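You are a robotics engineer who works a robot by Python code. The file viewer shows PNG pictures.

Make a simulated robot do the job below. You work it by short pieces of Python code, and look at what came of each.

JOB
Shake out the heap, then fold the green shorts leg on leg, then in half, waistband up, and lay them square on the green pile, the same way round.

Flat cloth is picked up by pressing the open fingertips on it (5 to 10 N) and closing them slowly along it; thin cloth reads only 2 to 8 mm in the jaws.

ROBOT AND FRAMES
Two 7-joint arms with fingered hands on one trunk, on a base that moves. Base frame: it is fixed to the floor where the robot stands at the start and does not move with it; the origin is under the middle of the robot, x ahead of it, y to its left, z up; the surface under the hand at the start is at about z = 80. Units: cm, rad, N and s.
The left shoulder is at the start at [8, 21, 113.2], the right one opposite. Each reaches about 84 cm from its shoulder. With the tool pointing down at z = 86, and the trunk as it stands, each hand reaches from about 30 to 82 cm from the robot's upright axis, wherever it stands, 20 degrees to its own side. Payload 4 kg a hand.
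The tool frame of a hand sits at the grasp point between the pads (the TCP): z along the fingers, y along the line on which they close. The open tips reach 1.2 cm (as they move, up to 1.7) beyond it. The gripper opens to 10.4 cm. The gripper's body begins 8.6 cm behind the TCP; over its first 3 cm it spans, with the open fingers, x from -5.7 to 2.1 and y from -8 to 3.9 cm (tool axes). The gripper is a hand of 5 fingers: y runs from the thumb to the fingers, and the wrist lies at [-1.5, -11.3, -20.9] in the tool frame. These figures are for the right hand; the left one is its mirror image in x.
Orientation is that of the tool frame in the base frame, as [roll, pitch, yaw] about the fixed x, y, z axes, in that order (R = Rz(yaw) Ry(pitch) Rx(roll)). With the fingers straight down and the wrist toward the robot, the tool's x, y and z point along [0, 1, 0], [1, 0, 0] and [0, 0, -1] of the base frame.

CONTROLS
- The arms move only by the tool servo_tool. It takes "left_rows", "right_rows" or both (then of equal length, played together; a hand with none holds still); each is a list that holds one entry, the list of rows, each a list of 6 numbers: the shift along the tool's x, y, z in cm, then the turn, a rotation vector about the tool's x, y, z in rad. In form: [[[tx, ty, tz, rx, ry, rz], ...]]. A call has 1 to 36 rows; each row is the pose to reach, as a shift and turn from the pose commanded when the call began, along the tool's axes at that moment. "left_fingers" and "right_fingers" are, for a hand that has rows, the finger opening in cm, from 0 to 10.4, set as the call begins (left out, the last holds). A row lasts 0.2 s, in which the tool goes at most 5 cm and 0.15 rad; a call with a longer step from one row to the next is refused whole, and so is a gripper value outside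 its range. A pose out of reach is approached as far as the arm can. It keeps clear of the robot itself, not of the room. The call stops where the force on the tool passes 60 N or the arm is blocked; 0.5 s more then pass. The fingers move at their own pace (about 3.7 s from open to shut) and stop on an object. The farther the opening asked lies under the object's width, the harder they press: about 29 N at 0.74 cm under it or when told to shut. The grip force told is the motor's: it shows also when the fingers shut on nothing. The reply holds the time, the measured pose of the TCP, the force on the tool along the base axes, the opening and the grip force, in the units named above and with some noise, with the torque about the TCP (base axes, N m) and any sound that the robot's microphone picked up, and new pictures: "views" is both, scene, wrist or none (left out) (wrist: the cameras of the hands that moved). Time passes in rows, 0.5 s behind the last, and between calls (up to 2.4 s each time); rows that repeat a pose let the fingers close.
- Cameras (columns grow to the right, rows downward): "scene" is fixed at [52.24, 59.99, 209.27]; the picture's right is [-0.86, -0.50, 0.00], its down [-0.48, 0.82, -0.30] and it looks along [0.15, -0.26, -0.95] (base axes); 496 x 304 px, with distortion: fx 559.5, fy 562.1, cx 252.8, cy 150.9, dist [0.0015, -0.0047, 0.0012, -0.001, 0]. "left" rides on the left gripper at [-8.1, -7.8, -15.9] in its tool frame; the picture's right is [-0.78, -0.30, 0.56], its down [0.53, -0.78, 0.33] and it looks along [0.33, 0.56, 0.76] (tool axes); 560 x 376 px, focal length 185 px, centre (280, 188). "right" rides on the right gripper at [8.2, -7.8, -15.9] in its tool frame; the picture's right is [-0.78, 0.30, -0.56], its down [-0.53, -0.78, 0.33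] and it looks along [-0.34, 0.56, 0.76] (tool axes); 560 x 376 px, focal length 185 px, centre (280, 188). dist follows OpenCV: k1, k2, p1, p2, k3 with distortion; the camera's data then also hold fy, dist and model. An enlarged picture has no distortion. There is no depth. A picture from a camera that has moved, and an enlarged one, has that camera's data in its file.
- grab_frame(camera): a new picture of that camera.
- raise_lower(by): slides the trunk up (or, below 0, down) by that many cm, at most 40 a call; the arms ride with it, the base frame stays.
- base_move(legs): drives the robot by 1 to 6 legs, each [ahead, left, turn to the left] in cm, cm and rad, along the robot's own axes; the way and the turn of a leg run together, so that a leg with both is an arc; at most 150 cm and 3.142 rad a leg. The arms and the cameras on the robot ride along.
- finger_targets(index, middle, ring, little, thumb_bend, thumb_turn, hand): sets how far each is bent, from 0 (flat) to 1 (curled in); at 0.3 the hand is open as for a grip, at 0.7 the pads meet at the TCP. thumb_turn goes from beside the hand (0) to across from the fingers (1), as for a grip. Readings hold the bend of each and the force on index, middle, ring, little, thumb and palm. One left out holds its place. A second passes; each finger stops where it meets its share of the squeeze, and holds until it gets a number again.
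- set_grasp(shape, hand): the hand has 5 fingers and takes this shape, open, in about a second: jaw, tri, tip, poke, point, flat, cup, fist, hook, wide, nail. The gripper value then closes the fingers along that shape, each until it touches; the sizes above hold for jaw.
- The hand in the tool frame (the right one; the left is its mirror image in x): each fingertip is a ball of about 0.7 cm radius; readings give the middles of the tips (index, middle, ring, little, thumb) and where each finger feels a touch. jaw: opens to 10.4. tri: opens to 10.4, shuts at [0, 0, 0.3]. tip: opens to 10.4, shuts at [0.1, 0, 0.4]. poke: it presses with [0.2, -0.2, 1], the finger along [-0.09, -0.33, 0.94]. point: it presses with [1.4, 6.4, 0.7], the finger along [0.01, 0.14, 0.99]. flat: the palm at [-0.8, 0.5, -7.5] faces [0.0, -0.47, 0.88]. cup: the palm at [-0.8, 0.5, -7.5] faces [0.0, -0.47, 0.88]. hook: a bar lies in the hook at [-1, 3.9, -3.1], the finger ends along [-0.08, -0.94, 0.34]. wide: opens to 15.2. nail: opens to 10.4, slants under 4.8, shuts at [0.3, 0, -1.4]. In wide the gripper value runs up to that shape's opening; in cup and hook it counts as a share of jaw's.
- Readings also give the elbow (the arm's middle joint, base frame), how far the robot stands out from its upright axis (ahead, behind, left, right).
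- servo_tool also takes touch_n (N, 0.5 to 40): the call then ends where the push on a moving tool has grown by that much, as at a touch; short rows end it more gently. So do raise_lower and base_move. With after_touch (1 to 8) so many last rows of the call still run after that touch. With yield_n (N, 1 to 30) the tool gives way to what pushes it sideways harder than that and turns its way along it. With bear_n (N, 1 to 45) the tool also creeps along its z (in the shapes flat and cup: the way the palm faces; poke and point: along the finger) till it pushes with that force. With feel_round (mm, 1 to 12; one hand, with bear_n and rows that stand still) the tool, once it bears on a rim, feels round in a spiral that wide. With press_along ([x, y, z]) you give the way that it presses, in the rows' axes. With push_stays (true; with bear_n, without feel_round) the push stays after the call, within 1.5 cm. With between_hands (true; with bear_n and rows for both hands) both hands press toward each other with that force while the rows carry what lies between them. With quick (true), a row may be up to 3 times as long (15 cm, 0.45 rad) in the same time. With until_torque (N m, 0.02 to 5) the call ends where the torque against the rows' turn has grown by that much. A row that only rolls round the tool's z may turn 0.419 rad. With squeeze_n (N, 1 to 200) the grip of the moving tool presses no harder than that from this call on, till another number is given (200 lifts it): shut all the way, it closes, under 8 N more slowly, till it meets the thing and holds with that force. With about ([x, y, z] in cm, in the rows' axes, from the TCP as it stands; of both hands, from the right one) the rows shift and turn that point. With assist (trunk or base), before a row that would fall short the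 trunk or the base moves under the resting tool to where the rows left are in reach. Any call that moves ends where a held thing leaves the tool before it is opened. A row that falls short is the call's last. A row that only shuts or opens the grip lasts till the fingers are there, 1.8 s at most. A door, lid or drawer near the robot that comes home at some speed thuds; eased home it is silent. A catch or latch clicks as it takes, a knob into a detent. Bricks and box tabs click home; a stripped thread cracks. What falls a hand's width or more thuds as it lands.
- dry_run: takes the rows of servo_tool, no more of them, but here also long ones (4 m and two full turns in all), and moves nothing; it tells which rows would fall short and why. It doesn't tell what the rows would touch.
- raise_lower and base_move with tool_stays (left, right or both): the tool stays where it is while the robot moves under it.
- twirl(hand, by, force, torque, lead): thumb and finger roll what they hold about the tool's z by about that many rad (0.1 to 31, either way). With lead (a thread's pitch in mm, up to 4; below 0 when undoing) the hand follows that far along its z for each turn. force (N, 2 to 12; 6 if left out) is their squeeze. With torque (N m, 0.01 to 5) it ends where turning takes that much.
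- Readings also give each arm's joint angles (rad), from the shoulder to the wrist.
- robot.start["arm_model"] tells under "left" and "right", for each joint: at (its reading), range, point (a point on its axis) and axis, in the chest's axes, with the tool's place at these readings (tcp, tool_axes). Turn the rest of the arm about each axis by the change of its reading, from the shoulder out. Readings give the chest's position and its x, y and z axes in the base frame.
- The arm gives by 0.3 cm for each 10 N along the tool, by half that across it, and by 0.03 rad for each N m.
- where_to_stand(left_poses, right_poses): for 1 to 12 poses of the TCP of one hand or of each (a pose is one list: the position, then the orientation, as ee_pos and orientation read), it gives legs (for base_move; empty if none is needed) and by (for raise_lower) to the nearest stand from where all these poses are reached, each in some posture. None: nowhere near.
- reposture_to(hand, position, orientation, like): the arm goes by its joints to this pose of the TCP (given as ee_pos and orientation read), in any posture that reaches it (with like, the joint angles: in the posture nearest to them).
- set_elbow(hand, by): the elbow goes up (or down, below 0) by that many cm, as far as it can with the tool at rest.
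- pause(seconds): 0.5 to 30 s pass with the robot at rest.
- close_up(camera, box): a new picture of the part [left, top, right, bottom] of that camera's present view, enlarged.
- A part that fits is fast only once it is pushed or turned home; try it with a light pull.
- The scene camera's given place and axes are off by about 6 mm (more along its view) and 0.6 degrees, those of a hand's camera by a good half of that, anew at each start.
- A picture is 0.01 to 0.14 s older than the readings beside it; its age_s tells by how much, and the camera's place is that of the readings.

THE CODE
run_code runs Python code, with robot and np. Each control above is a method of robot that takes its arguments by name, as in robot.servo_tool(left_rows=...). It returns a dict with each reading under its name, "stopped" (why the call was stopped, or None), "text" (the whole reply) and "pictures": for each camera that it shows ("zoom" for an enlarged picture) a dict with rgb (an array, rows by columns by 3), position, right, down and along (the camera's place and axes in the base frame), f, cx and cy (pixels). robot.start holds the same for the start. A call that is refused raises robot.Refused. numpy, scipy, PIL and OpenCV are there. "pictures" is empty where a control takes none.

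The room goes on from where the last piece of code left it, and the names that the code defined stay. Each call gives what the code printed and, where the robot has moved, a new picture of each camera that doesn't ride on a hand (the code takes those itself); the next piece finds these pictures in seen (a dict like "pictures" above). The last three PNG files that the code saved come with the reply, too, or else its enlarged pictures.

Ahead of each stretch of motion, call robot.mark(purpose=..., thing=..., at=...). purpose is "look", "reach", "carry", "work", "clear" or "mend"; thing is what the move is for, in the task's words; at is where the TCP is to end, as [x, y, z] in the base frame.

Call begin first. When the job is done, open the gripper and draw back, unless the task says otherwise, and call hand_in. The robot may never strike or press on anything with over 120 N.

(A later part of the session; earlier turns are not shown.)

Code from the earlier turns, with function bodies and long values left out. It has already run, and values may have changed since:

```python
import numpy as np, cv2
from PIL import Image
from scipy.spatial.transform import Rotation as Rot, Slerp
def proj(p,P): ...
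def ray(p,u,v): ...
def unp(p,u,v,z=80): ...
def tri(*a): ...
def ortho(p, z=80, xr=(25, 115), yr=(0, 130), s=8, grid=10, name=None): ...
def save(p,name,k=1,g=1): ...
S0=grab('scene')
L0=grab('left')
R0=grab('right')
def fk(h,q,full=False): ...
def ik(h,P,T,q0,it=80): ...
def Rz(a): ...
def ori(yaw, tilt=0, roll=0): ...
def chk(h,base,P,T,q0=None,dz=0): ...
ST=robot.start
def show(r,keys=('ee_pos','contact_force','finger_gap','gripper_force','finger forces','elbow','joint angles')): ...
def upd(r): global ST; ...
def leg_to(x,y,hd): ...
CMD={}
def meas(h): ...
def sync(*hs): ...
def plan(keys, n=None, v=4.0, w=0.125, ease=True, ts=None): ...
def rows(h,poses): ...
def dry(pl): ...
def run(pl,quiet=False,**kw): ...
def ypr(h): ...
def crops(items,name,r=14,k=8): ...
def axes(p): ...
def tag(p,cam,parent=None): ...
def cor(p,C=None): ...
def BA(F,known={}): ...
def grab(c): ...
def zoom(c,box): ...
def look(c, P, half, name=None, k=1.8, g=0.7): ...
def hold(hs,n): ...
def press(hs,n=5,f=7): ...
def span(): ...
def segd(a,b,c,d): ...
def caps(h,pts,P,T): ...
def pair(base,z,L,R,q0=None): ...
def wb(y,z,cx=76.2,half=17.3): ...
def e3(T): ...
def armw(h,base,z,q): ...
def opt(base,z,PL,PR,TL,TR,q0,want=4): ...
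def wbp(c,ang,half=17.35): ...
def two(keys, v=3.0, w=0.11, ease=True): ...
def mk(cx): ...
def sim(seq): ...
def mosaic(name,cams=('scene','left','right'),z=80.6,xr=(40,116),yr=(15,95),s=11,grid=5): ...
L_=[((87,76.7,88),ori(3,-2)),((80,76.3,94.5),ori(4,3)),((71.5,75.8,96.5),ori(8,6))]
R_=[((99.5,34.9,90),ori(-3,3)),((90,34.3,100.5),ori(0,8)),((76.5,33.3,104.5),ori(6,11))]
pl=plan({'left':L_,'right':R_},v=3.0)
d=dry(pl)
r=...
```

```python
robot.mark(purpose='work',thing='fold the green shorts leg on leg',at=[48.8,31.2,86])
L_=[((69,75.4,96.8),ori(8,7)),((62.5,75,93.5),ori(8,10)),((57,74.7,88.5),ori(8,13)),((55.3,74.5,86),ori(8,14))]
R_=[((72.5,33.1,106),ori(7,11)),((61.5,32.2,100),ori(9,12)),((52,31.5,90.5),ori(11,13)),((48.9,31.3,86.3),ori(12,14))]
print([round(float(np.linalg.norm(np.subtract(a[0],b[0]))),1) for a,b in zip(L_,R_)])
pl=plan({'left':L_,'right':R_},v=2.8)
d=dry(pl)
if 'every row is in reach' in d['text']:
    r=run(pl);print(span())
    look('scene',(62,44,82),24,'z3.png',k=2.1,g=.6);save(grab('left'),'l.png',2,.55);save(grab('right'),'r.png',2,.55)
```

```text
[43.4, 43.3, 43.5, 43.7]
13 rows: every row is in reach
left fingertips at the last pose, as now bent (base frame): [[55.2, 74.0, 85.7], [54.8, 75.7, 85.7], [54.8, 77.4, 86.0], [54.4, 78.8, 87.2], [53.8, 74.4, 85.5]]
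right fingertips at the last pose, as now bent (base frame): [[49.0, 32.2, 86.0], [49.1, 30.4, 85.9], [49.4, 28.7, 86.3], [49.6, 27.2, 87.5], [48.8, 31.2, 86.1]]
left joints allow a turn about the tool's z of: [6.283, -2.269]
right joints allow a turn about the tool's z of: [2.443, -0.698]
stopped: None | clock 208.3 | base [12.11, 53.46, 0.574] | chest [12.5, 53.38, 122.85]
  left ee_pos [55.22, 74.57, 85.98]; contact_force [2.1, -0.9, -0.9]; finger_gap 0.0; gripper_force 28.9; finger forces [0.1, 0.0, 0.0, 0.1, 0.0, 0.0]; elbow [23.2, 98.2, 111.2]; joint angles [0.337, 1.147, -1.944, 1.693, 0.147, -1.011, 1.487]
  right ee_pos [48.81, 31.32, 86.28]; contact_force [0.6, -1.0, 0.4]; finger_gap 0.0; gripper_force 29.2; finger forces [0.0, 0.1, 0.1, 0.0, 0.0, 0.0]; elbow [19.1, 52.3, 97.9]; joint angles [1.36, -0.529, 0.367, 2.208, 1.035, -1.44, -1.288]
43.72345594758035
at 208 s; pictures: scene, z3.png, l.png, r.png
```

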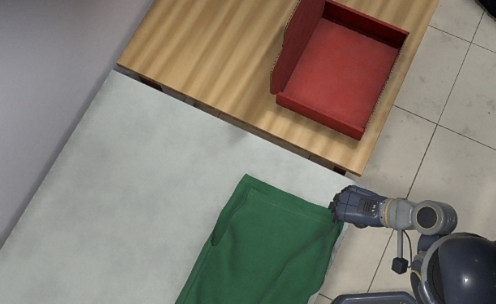

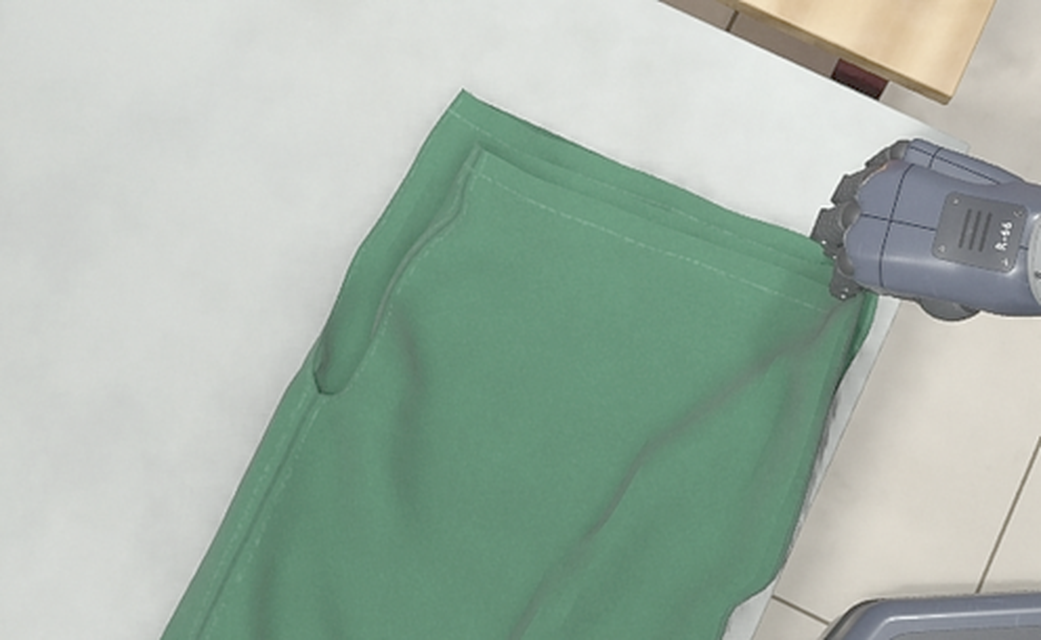

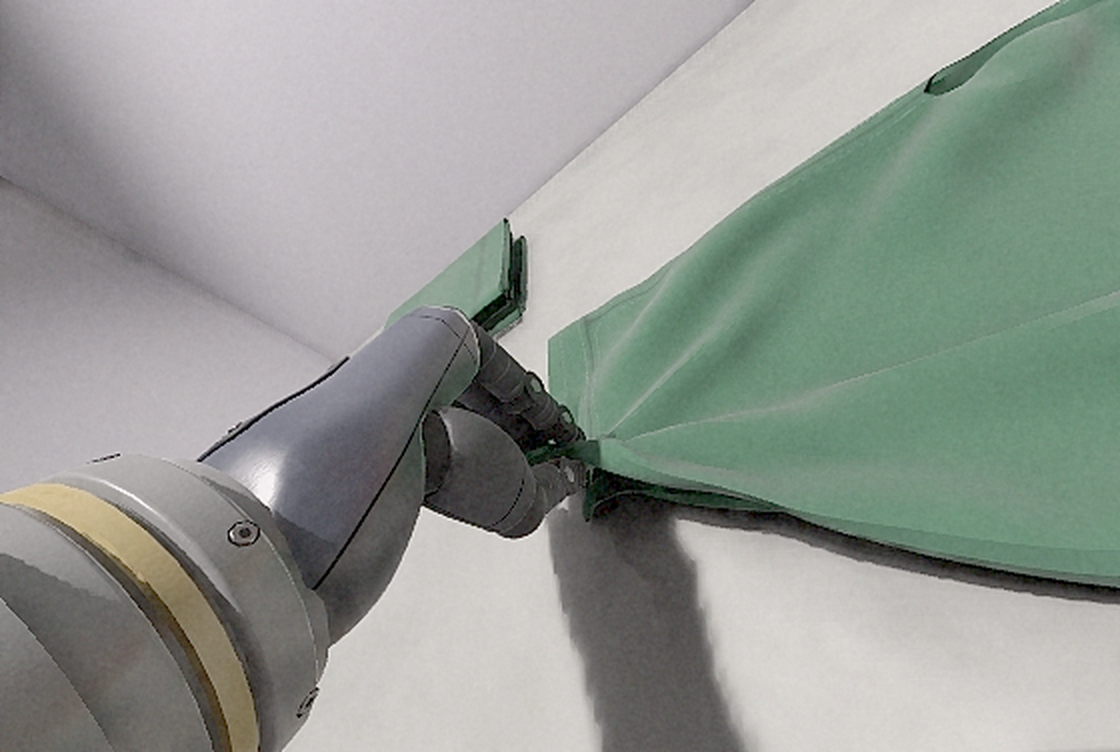

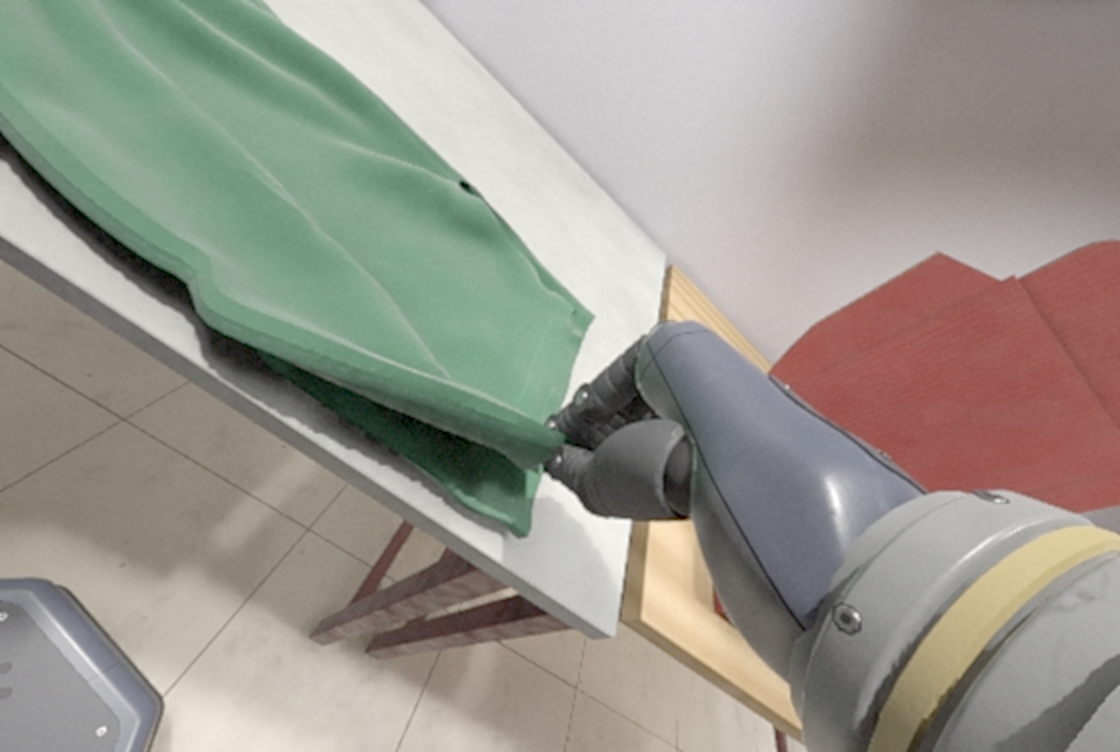

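```python
zl=look('left',(55,75,83),6,'z1.png',g=.45);zr=look('right',(48,30,83),6,'z2.png',g=.5)
pL=grab('left');pR=grab('right')
print(unp(pL,589/2,521/2,80.6),unp(pL,589/2,521/2,82),unp(pL,549/2,341/2,81),unp(pR,522/2,537/2,80.6))
```

```text
[53.12 76.6  80.6 ] [52.51 75.72 82.  ] [70.12 78.82 81.  ] [47.07 28.88 80.6 ]
at 208 s; pictures: z1.png, z2.png
```

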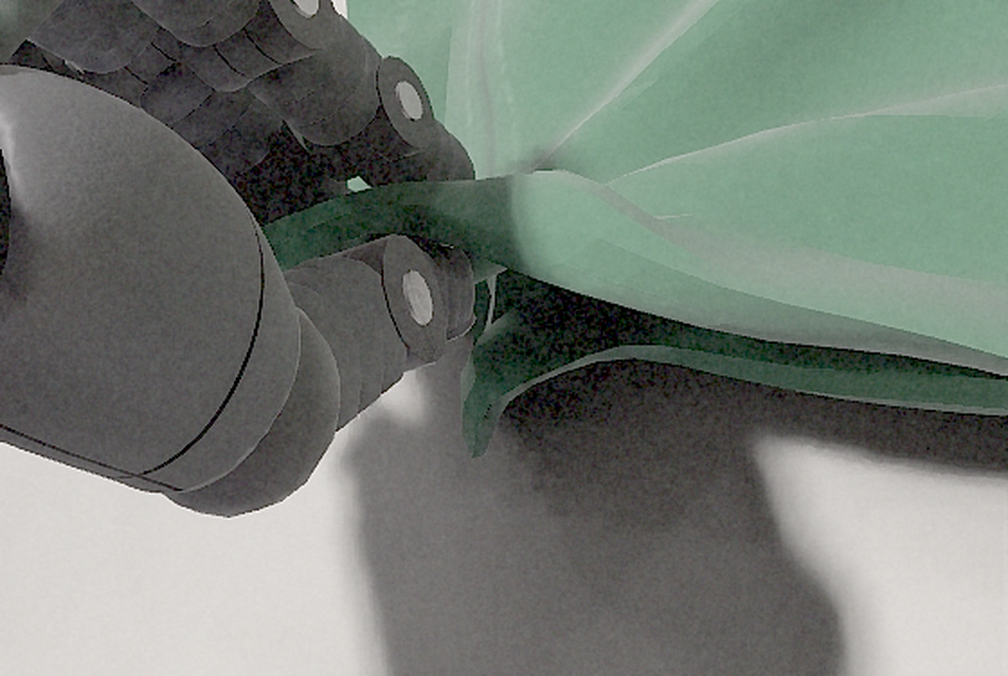

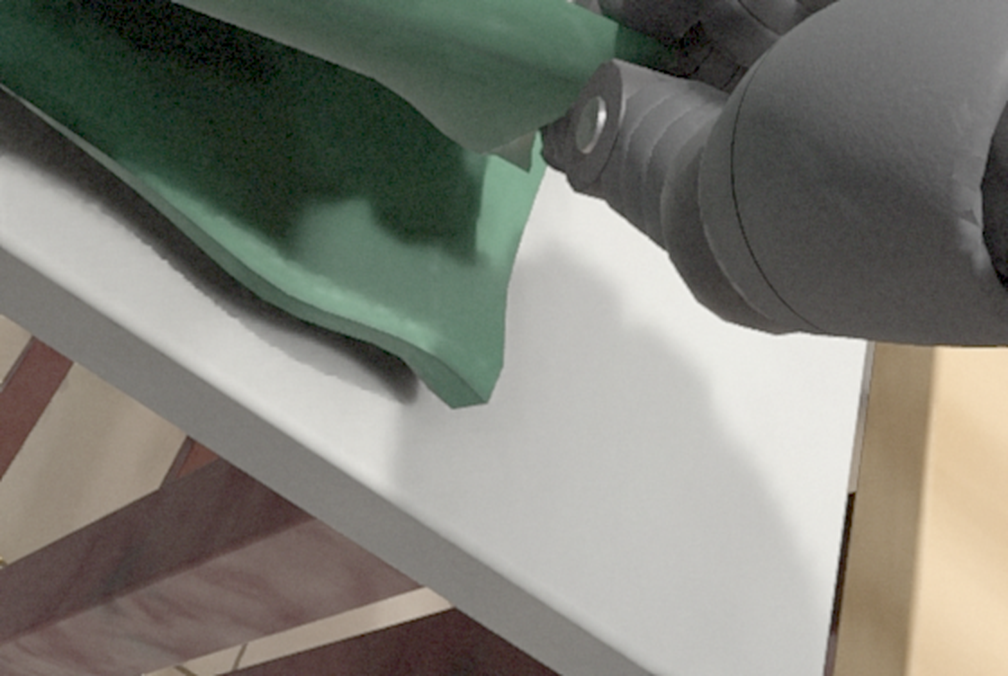

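```python
pl=plan({'left':[((55.0,74.0,82.8),ori(8,15))],'right':[((48.7,30.2,82.8),ori(12,15))]},v=1.1)
r=run(pl)
robot.mark(purpose='reach',thing='waistband of the green shorts',at=[72,70,98])
Pl,Tl=CMD['left'];Pr,Tr=CMD['right']
p2=plan({'left':[(Pl+[-1,0,5],Tl),((53,78,93),ori(20,6)),((51,82,97),ori(32,2))],'right':[(Pr+[-1,0,5],Tr),((60,42,98),ori(32,8)),((75,66,97),ori(66,2))]},v=3.6)
pl={'left':[(Pl,Tl)]*6+p2['left'],'right':[(Pr,Tr)]*6+p2['right']}
d=dry(pl)
if 'every row is in reach' in d['text']:
    r=run(pl,left_fingers=5.2,right_fingers=5.2)
    mosaic('o',xr=(40,100),yr=(20,95),s=13)
```

```text
left joints allow a turn about the tool's z of: [6.109, -2.618]
right joints allow a turn about the tool's z of: [1.222, -0.873]
stopped: None | clock 209.7 | base [12.11, 53.46, 0.574] | chest [12.5, 53.39, 122.81]
  left ee_pos [54.9, 74.13, 82.81]; contact_force [0.2, 1.7, -0.2]; finger_gap 0.0; gripper_force 28.5; finger forces [0.0, 0.1, 0.1, 0.0, 0.0, 0.0]; elbow [22.8, 97.4, 109.2]; joint angles [0.33, 1.073, -1.998, 1.632, 0.024, -0.979, 1.557]
  right ee_pos [48.67, 30.36, 82.85]; contact_force [1.1, -2.3, 1.2]; finger_gap 0.0; gripper_force 28.3; finger forces [0.0, 0.1, 0.0, 0.0, 0.1, 0.1]; elbow [19.4, 52.1, 97.6]; joint angles [1.36, -0.517, 0.379, 2.073, 1.079, -1.391, -1.403]
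21 rows: every row is in reach
left fingertips at the last pose, as now bent (base frame): [[51.1, 81.5, 96.7], [50.0, 82.9, 96.7], [49.4, 84.5, 97.0], [48.6, 85.8, 98.2], [49.6, 81.3, 96.7]]
right fingertips at the last pose, as now bent (base frame): [[74.3, 66.6, 96.7], [75.9, 65.7, 96.6], [77.4, 65.0, 97.1], [78.9, 64.5, 98.3], [75.0, 66.0, 96.8]]
left joints allow a turn about the tool's z of: [3.84, -1.92]
right joints allow a turn about the tool's z of: [2.967, -1.571]
stopped: None | clock 215.2 | base [12.11, 53.46, 0.574] | chest [12.68, 53.5, 122.85]
  left ee_pos [50.87, 82.09, 96.96]; contact_force [1.4, -0.4, 0.4]; finger_gap 5.18; gripper_force 0.0; finger forces [0.0, 0.0, 0.0, 0.0, 0.1, 0.1]; elbow [21.79, 101.2, 117.1]; joint angles [0.433, 1.372, -1.628, 1.876, 0.688, -1.485, 1.464]
  right ee_pos [74.89, 66.14, 96.99]; contact_force [0.2, 0.0, 1.5]; finger_gap 5.18; gripper_force 0.1; finger forces [0.0, 0.0, 0.1, 0.0, 0.0, 0.1]; elbow [49.7, 42.8, 100.0]; joint angles [0.398, 0.77, -0.257, 1.393, 0.618, -1.574, -0.559]
at 215 s; pictures: scene, o_scene.png, o_left.png, o_right.png
```

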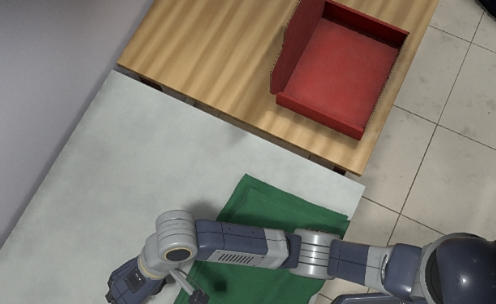

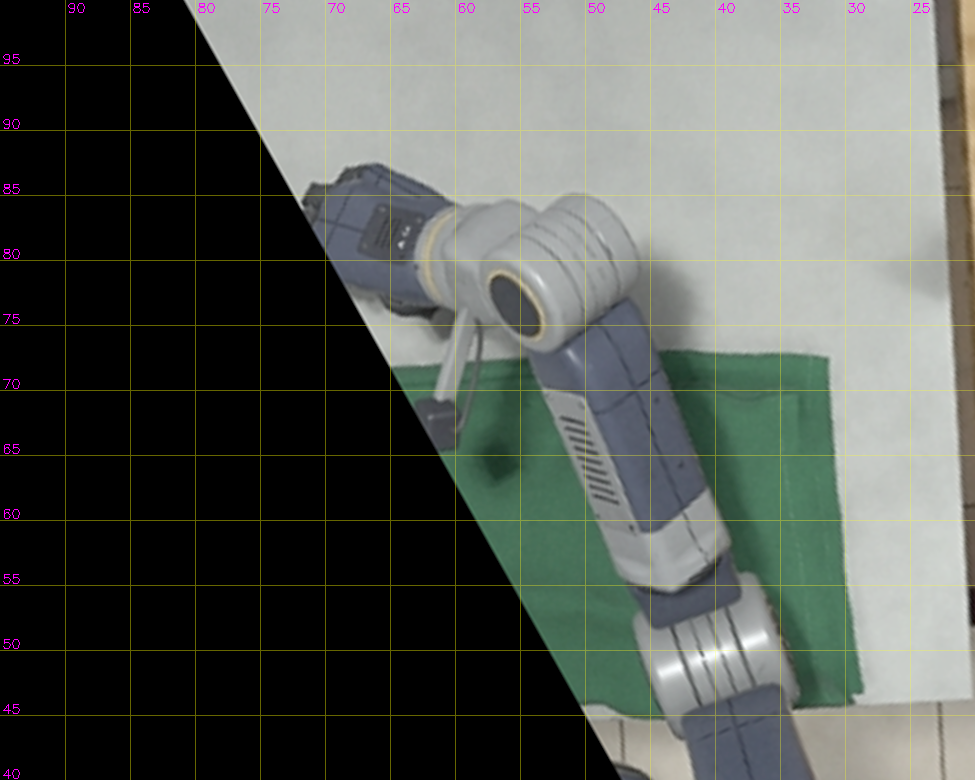

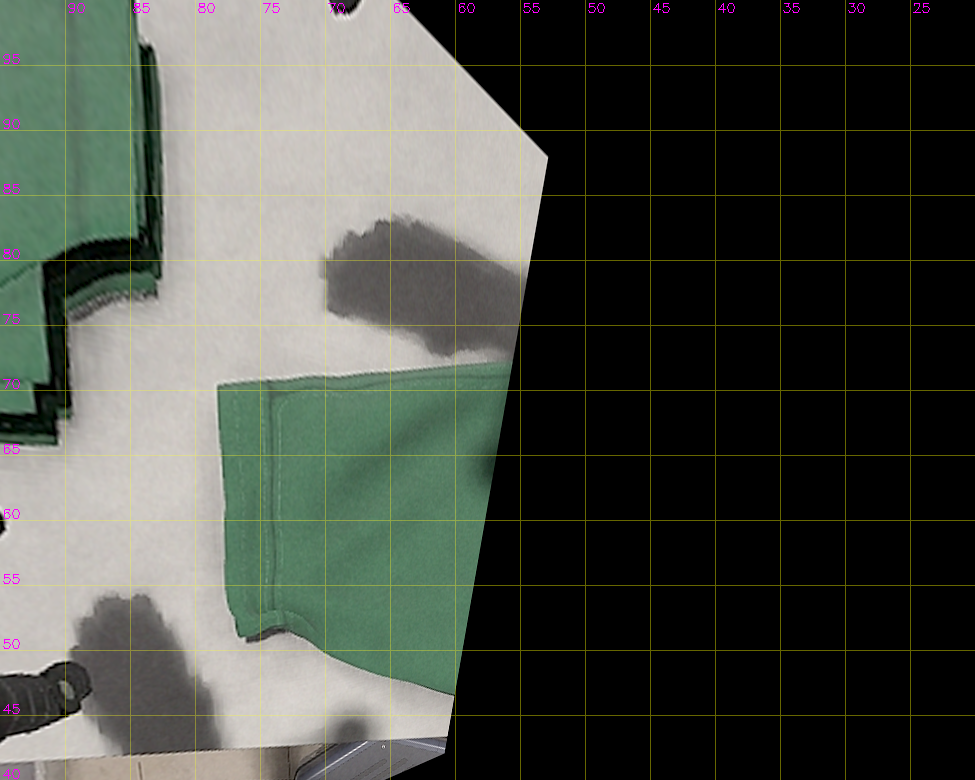

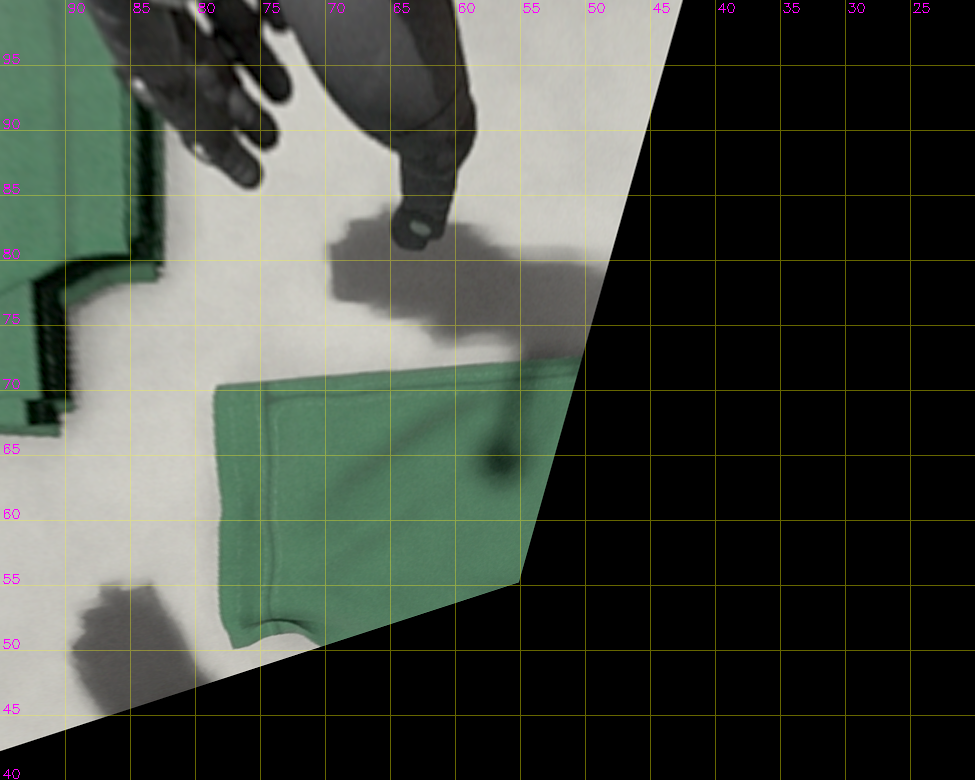

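```python
s0,r0,l0=cor(S0),cor(R0),cor(L0)
print('lid flap tip',tri((r0,523/2,122/2),(s0,566/2,92/2)),'lid hinge left',tri((r0,470/2,308/2),(s0,553/2,188/2)),'flap round',tri((r0,462/2,235/2),(s0,541/2,150/2)),'box near-left top',tri((r0,345/2,525/2),(s0,727/2,259/2)))
def rawdry(h,poses):
    r=robot.dry_run(**{h+'_rows':rows(h,poses)});return r['text'].split('\n')[0]
for y0,y1,t1 in [(95,95,8),(100,90,10),(110,80,10),(115,75,5),(95,70,10)]:
    ps=[(np.array([61,76,90.]),ori(y0,-3)),(np.array([61,76,81.5]),ori(y0,-3)),(np.array([61.5,70,94.]),ori(y0,0)),(np.array([63,54,102.]),ori((y0+y1)/2,4)),(np.array([64.3,38,95.]),ori(y1,t1)),(np.array([65,31.5,84.]),ori(y1,t1))]
    print(y0,y1,t1,rawdry('right',ps))
print(robot.where_to_stand(right_poses=[[61,76,81.5,*Rot.from_matrix(ori(95,-3)).as_euler('xyz')],[63,54,102,*Rot.from_matrix(ori(95,3)).as_euler('xyz')],[65,31.5,84,*Rot.from_matrix(ori(95,8)).as_euler('xyz')]])['text'])
```

```text
lid flap tip (array([ 73.39,  13.71, 108.16]), [2.67, 2.67]) lid hinge left (array([74.78, 11.99, 86.51]), [0.23, 0.23]) flap round (array([75.12, 14.43, 96.05]), [1.95, 1.95]) box near-left top (array([52.53, 11.28, 89.07]), [0.26, 0.26])
95 95 8 every row is in reach
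100 90 10 every row is in reach
110 80 10 every row is in reach
115 75 5 every row is in reach
95 70 10 every row is in reach
legs: []
by: 0.0
at 215 s; pictures: scene
```

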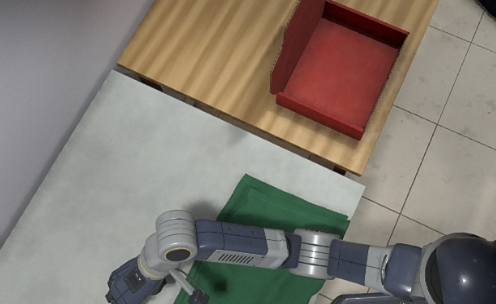

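```python
im=np.array(Image.fromarray(S0['rgb']).resize((496*4,304*4),Image.LANCZOS))
for (u,v),col in [((523,122),(0,255,255)),((462,235),(0,0,255)),((613,152),(255,255,0))]:
    o,d=ray(r0,u/2,v/2)
    for t in range(24,56,3):
        P=o+t*d;a,b=proj(s0,P)*4;cv2.circle(im,(int(a),int(b)),3,col,-1);cv2.putText(im,str(t),(int(a)+3,int(b)-3),0,.35,col,1)
    print((u,v),[(t,np.round(o+t*d).tolist()) for t in range(30,48,3)])
Image.fromarray(im[:480,950:1400]).resize((900,960)).save('c.png')
```

```text
(523, 122) [(30, [77.0, 16.0, 105.0]), (33, [79.0, 17.0, 103.0]), (36, [82.0, 17.0, 102.0]), (39, [84.0, 17.0, 100.0]), (42, [87.0, 17.0, 99.0]), (45, [90.0, 18.0, 97.0])]
(462, 235) [(30, [72.0, 16.0, 98.0]), (33, [74.0, 16.0, 96.0]), (36, [76.0, 16.0, 94.0]), (39, [78.0, 16.0, 91.0]), (42, [80.0, 16.0, 89.0]), (45, [82.0, 17.0, 87.0])]
(613, 152) [(30, [78.0, 10.0, 107.0]), (33, [80.0, 10.0, 106.0]), (36, [83.0, 10.0, 104.0]), (39, [86.0, 10.0, 103.0]), (42, [89.0, 9.0, 102.0]), (45, [91.0, 9.0, 101.0])]
at 215 s; pictures: c.png
```

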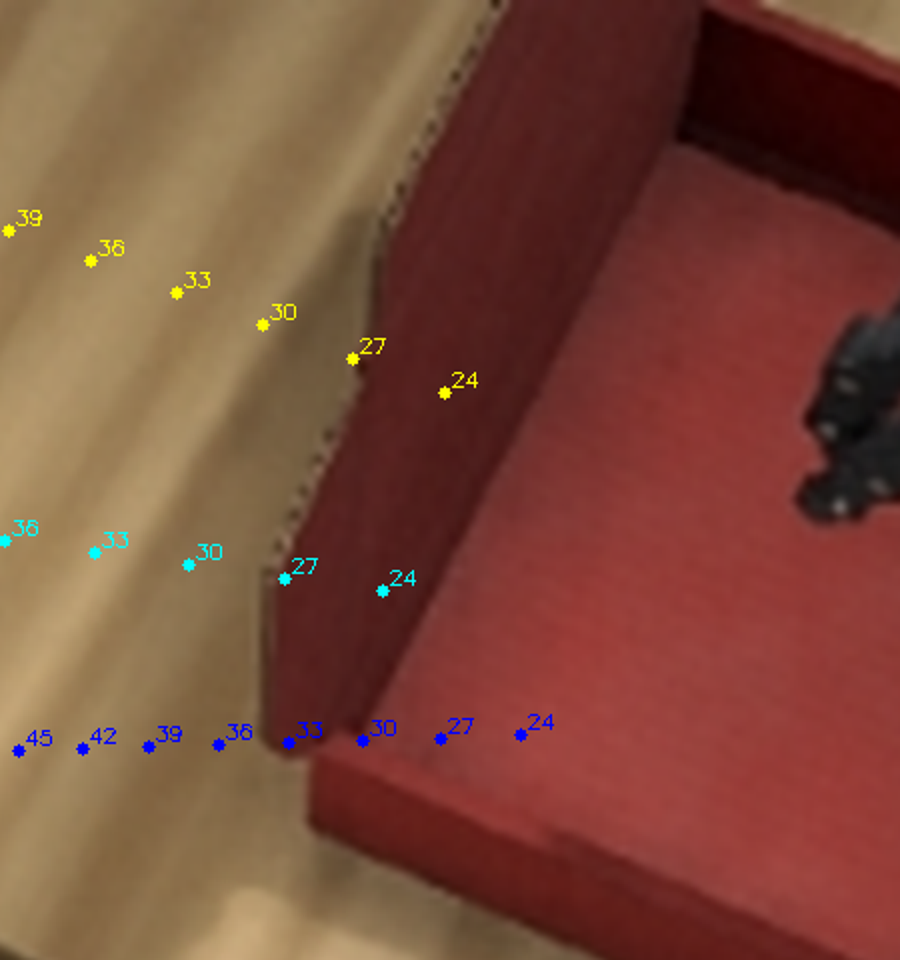

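```python
robot.mark(purpose='reach',thing='waistband of the green shorts',at=[60.5,76.2,81.5])
pl=plan({'right':[((62.5,75.3,88),ori(100,-2)),((60.5,76.1,82.6),ori(105,-3))]},v=3)
d=dry(pl)
if 'every row is in reach' in d['text']:
    r=run(pl,right_fingers=6.2,quiet=True)
    press(['right'],f=8)
    print(ST['right_fingertips'])
    look('left',(60.5,76.5,81),8,'z1.png',g=.5);look('right',(60.5,76.5,81),7,'z2.png',g=.5)
```

```text
8 rows: every row is in reach
right fingertips at the last pose, as now bent (base frame): [[59.0, 79.2, 82.0], [60.6, 79.7, 82.0], [62.2, 80.2, 82.3], [63.5, 80.8, 83.6], [61.3, 72.9, 82.5]]
right joints allow a turn about the tool's z of: [1.571, -1.396]
right joints allow a turn about the tool's z of: [1.571, -1.222]
right [60.44, 76.16, 81.49] [1.0, -0.7, 1.7]
[[0.66, 3.64, 0.36], [-1.1, 3.81, 0.42], [-2.88, 3.83, 0.14], [-4.21, 3.69, -1.08], [-0.01, -3.94, 0.33]]
at 219 s; pictures: scene, z1.png, z2.png
```

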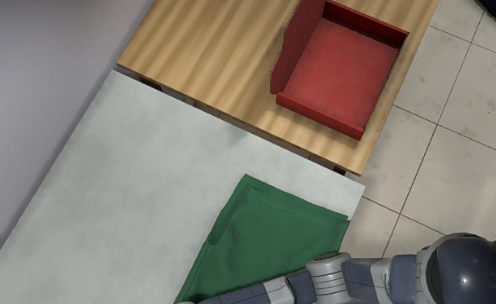

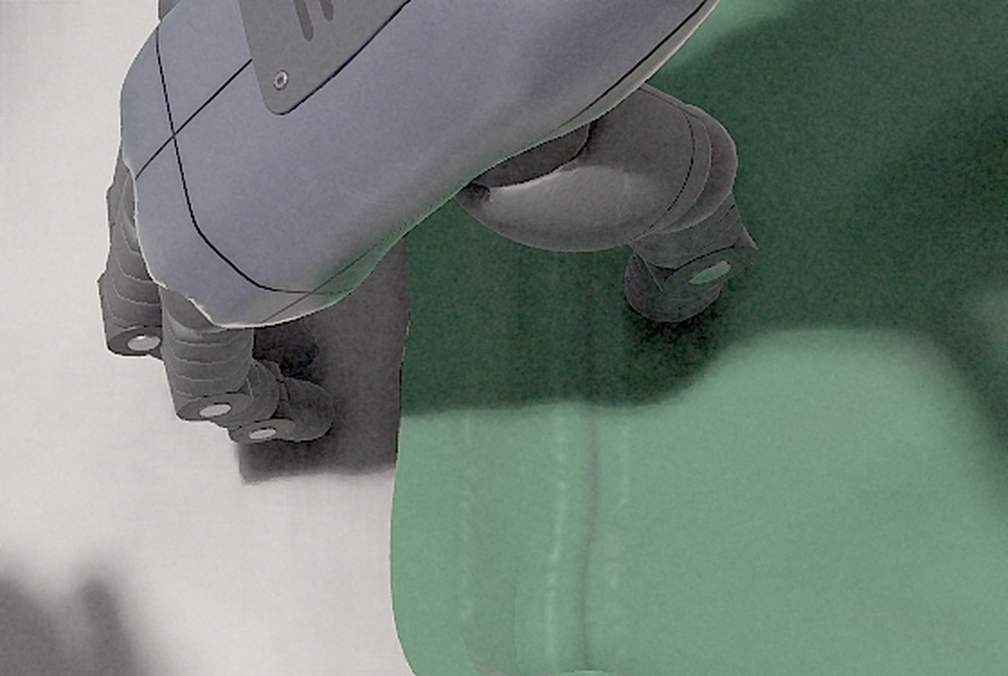

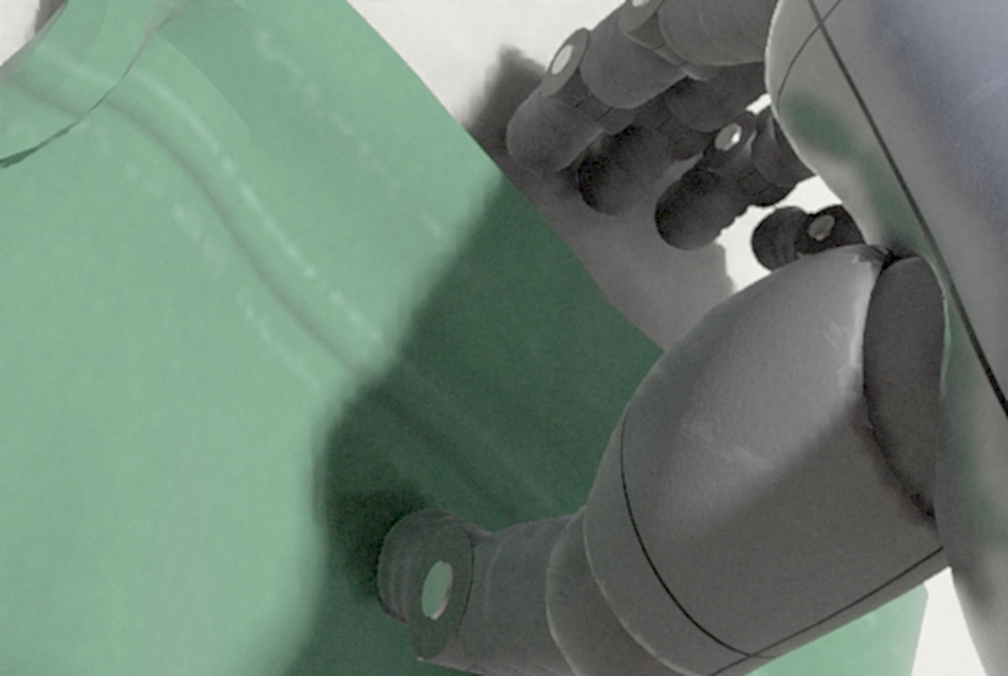

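```python
P,T=CMD['right']
r=run({'right':[(P+[0,0,-.2],T)]*4},bear_n=8,quiet=True);print(ST['right_ee_pos'],ST['right_contact_force'])
r=run(hold(['right'],9),bear_n=7,right_fingers=0,quiet=True);print(ST['right_ee_pos'],ST['right_fingertips'],ST['right_finger_gap'])
look('right',(60.5,76.5,81),7,'z2.png',g=.5)
robot.mark(purpose='work',thing='fold the green shorts in half',at=[60.8,73.5,90])
pl=plan({'right':[((60.5,75.7,84.5),ori(105,-2)),((60.8,73.5,90),ori(103,0))]},v=2.0)
r=run(pl)
look('left',(60.5,74,85),14,'z1.png',g=.5);save(grab('right'),'r.png',2,.55)
```

```text
right joints allow a turn about the tool's z of: [1.571, -1.222]
[60.45, 76.23, 81.35] [1.3, -1.7, 7.9]
right joints allow a turn about the tool's z of: [1.571, -1.222]
[60.51, 76.1, 81.35] [[0.54, -0.11, 0.32], [-1.02, -0.17, 0.25], [-2.68, 0.04, -0.05], [-4.18, 3.76, -1.18], [-0.06, -1.96, 0.12]] 0.02
right joints allow a turn about the tool's z of: [1.92, -2.269]
stopped: None | clock 227.6 | base [12.11, 53.46, 0.574] | chest [12.63, 53.46, 122.85]
  left ee_pos [50.95, 82.07, 97.01]; contact_force [1.2, 0.7, 0.5]; finger_gap 5.18; gripper_force 0.1; finger forces [0.0, 0.1, 0.0, 0.0, 0.1, 0.0]; elbow [21.9, 101.1, 117.1]; joint angles [0.429, 1.374, -1.627, 1.871, 0.688, -1.484, 1.461]
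  right ee_pos [60.71, 73.57, 89.78]; contact_force [0.7, -1.6, -1.4]; finger_gap 0.0; gripper_force 29.2; finger forces [0.0, 0.0, 0.1, 0.0, 0.1, 0.0]; elbow [45.3, 44.2, 97.1]; joint angles [0.244, 0.6, -0.386, 1.426, 0.791, -1.618, -0.927]
at 228 s; pictures: scene, z2.png, z1.png, r.png
```

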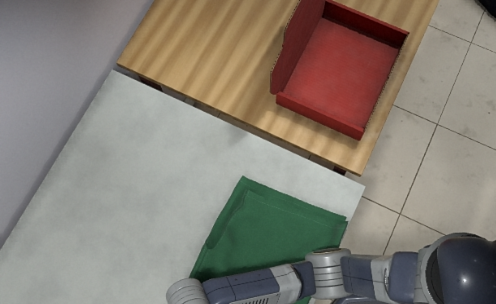

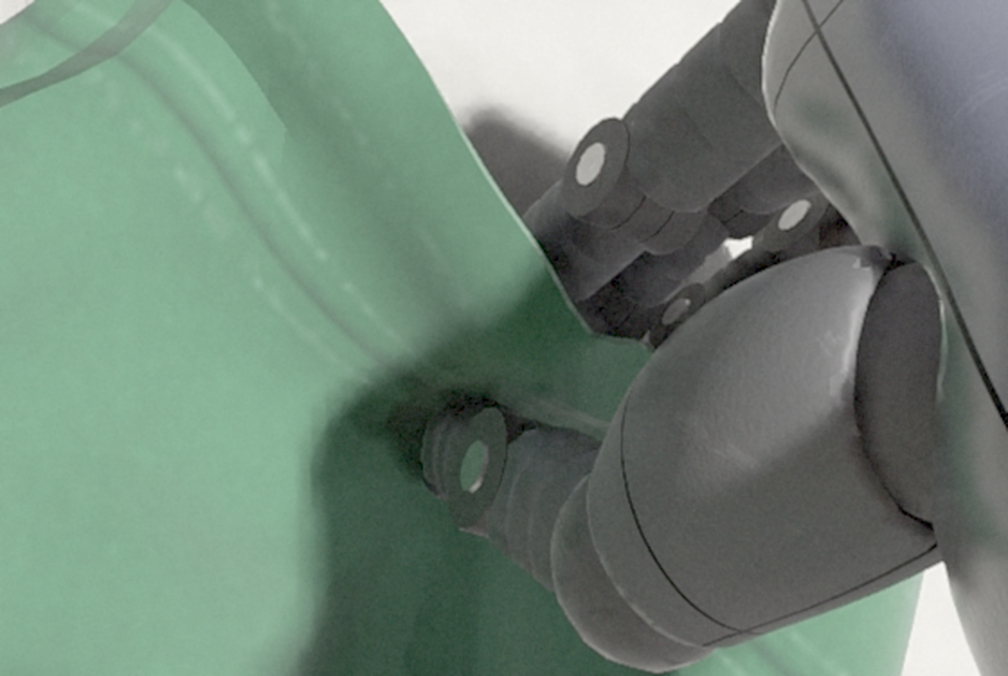

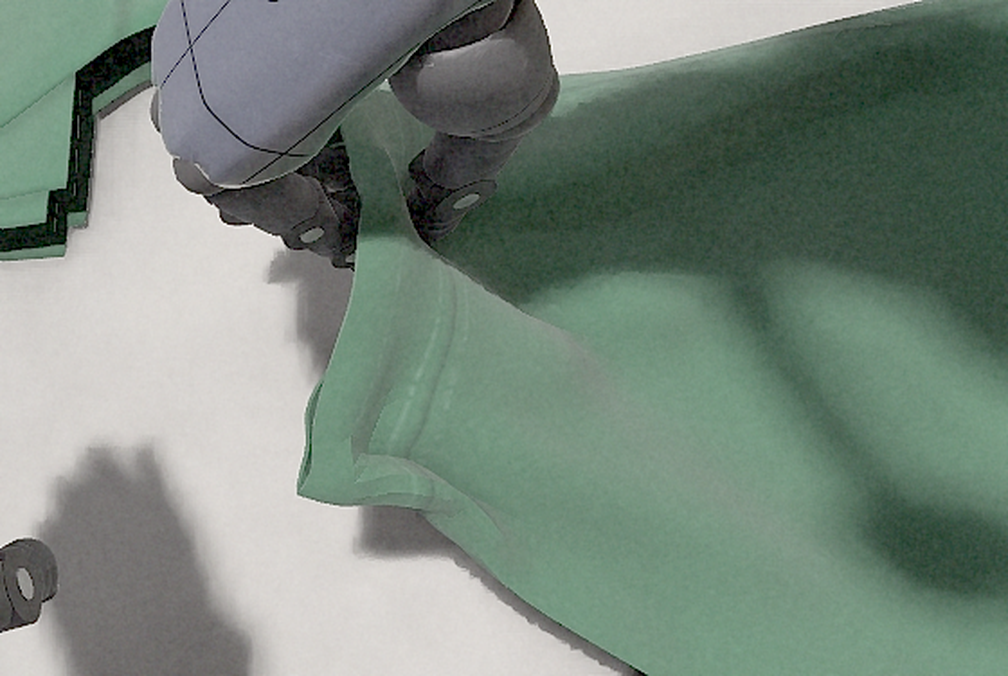

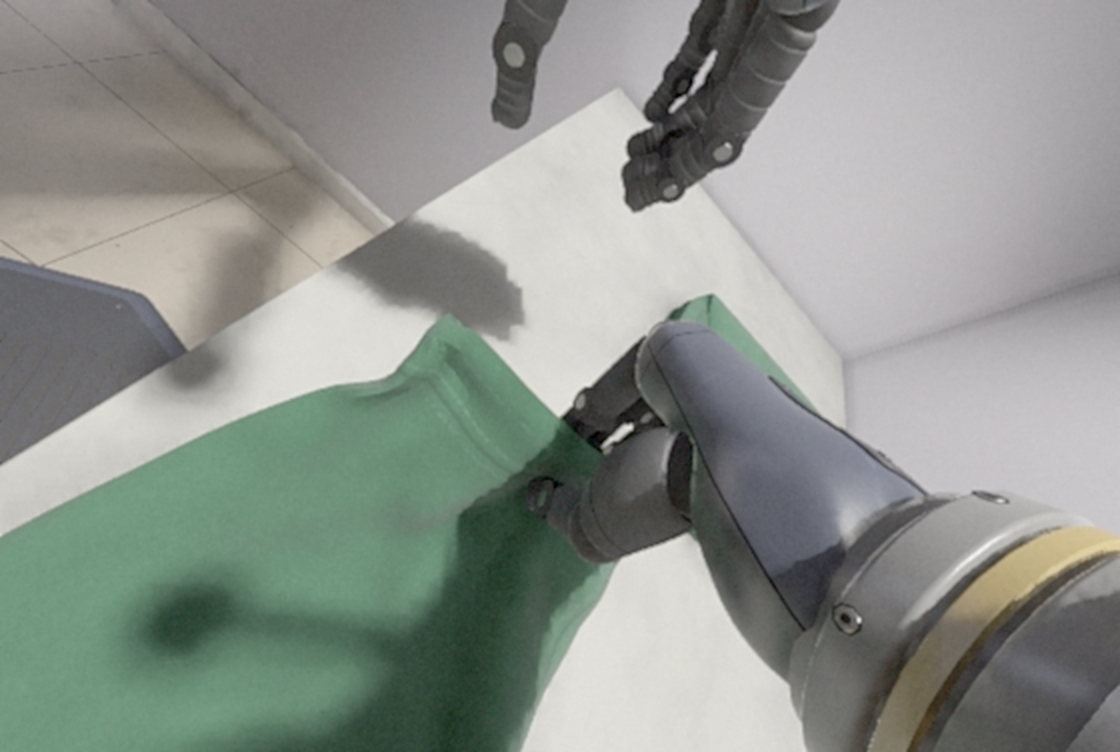

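```python
robot.mark(purpose='work',thing='fold the green shorts in half',at=[64.4,34.2,86.5])
pl=plan({'right':[((61.6,65,96.3),ori(99,3)),((62.6,54,99),ori(93,7)),((63.6,42.5,95.3),ori(87,12)),((64.2,36,89.3),ori(84,16)),((64.4,34.4,86.6),ori(83,17))]},v=2.8)
d=dry(pl)
if 'every row is in reach' in d['text']:
    r=run(pl)
    zs=look('scene',(61,42,82),20,'z3.png',k=2.1,g=.6);ortho(zs,z=82,xr=(40,84),yr=(20,64),s=20,grid=2,name='o1.png');save(grab('right'),'r.png',2,.55)
```

```text
17 rows: every row is in reach
right fingertips at the last pose, as now bent (base frame): [[63.8, 34.5, 85.9], [65.3, 34.2, 85.8], [67.1, 34.1, 86.2], [68.9, 37.2, 88.4], [64.2, 32.7, 85.4]]
right joints allow a turn about the tool's z of: [2.967, -1.92]
stopped: None | clock 231.7 | base [12.11, 53.46, 0.574] | chest [12.61, 53.32, 122.81]
  left ee_pos [51.0, 82.0, 97.0]; contact_force [1.5, -0.3, 0.1]; finger_gap 5.18; gripper_force 0.1; finger forces [0.1, 0.0, 0.0, 0.0, 0.0, 0.1]; elbow [21.9, 101.1, 117.0]; joint angles [0.429, 1.374, -1.627, 1.868, 0.689, -1.482, 1.459]
  right ee_pos [64.37, 34.42, 86.14]; contact_force [3.2, -1.2, 0.8]; finger_gap 0.0; gripper_force 28.6; finger forces [0.1, 0.0, 0.0, 0.1, 0.0, 0.1]; elbow [36.1, 27.2, 96.2]; joint angles [1.632, 0.534, -0.709, 1.319, 1.307, -1.868, -1.581]
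at 232 s; pictures: scene, z3.png, o1.png, r.png
```

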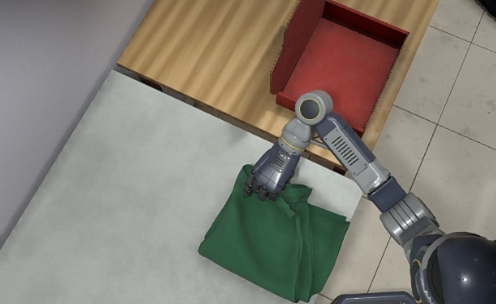

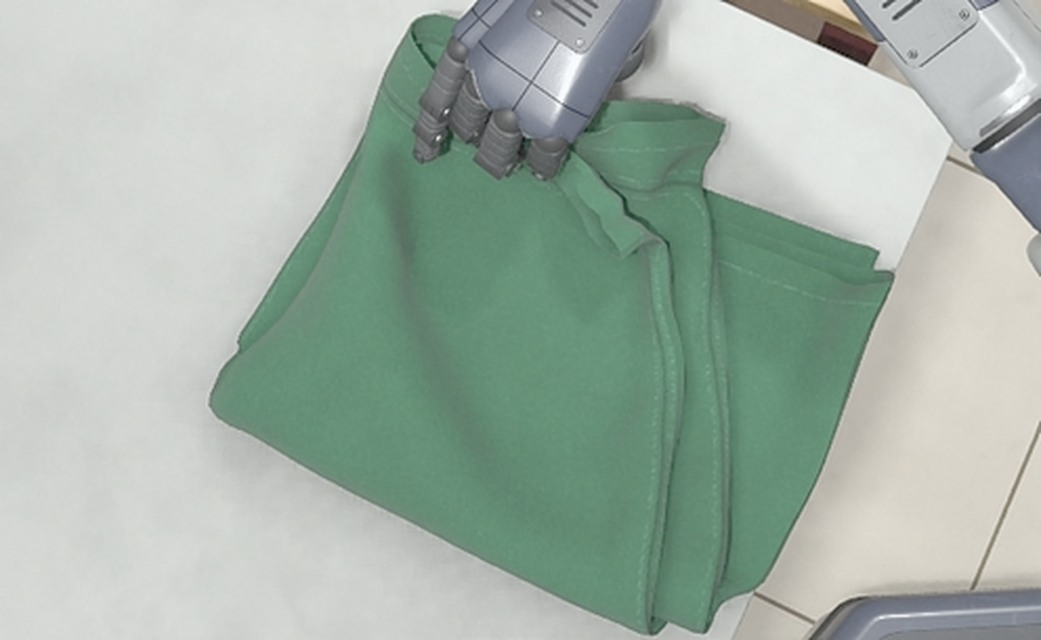

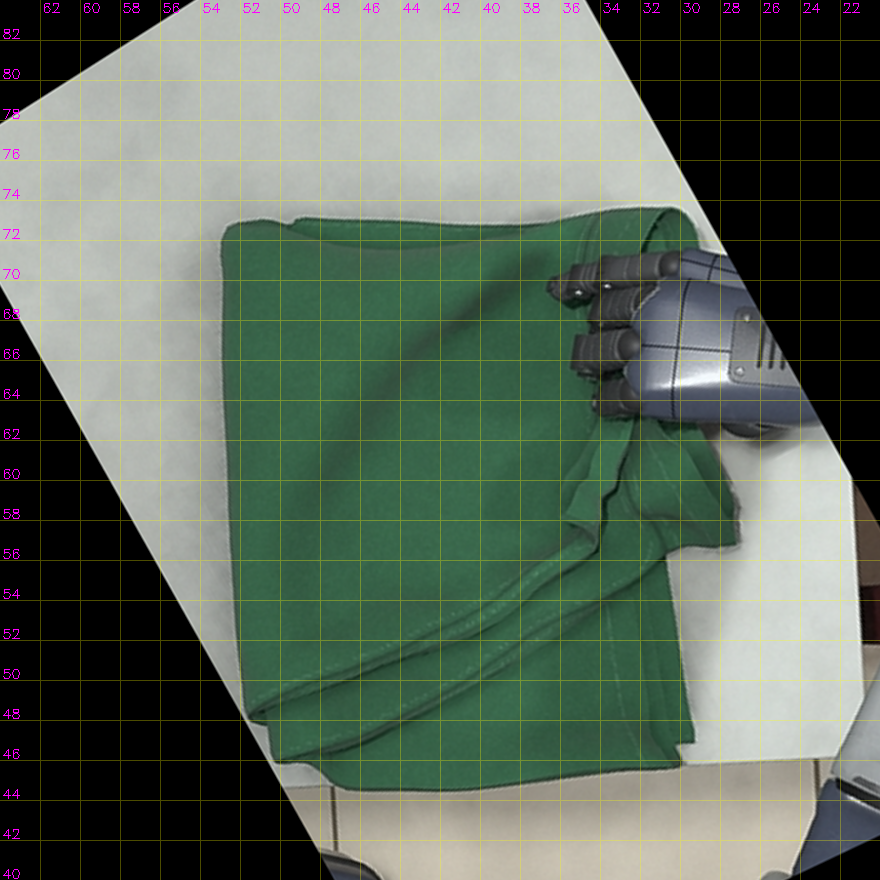

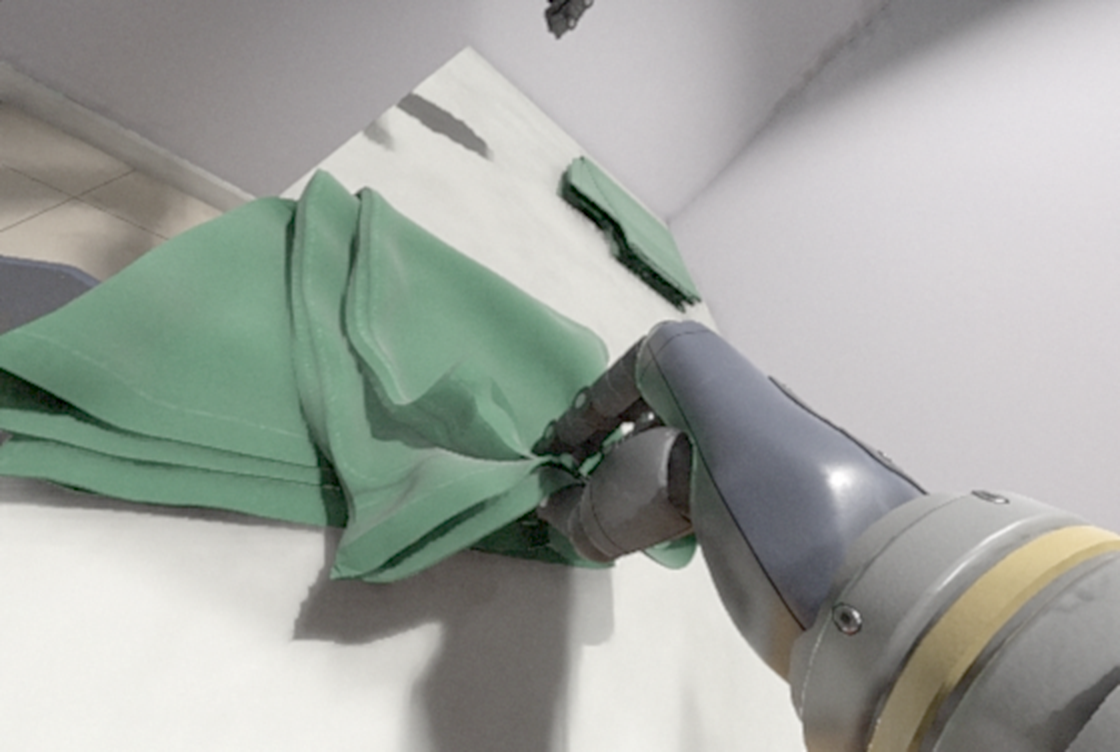

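```python
T=ori(83,19)
pl=plan({'right':[((64.4,33.9,84.2),T)]},v=1.0)
r=run(pl,quiet=True);print(ST['right_contact_force'])
pl={'right':[(np.array([64.4,33.9-.42*i,84.2+.04*i]),T) for i in range(1,9)]}
d=dry(pl)
r=run(pl,right_fingers=5.5)
zs=look('scene',(62,34,83),13,'z3.png',k=2.1,g=.6);save(grab('right'),'r.png',2,.55)
```

```text
right joints allow a turn about the tool's z of: [2.967, -1.745]
[1.4, -1.7, 1.0]
8 rows: every row is in reach
right fingertips at the last pose, as now bent (base frame): [[63.8, 30.7, 83.8], [65.4, 30.6, 83.7], [67.1, 30.3, 84.1], [68.9, 33.3, 86.4], [64.3, 29.0, 83.3]]
right joints allow a turn about the tool's z of: [3.142, -1.571]
stopped: None | clock 236.3 | base [12.11, 53.46, 0.574] | chest [12.6, 53.32, 122.81]
  left ee_pos [51.0, 82.0, 97.0]; contact_force [1.4, -0.3, 0.1]; finger_gap 5.18; gripper_force 0.0; finger forces [0.1, 0.1, 0.1, 0.0, 0.1, 0.0]; elbow [21.9, 101.1, 117.0]; joint angles [0.429, 1.374, -1.627, 1.868, 0.689, -1.482, 1.459]
  right ee_pos [64.41, 30.61, 84.06]; contact_force [1.6, -2.5, 1.9]; finger_gap 5.5; gripper_force 0.1; finger forces [0.0, 0.0, 0.0, 0.0, 0.0, 0.1]; elbow [36.6, 25.9, 97.0]; joint angles [1.648, 0.59, -0.677, 1.14, 1.316, -1.885, -1.728]
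at 236 s; pictures: scene, z3.png, r.png
```

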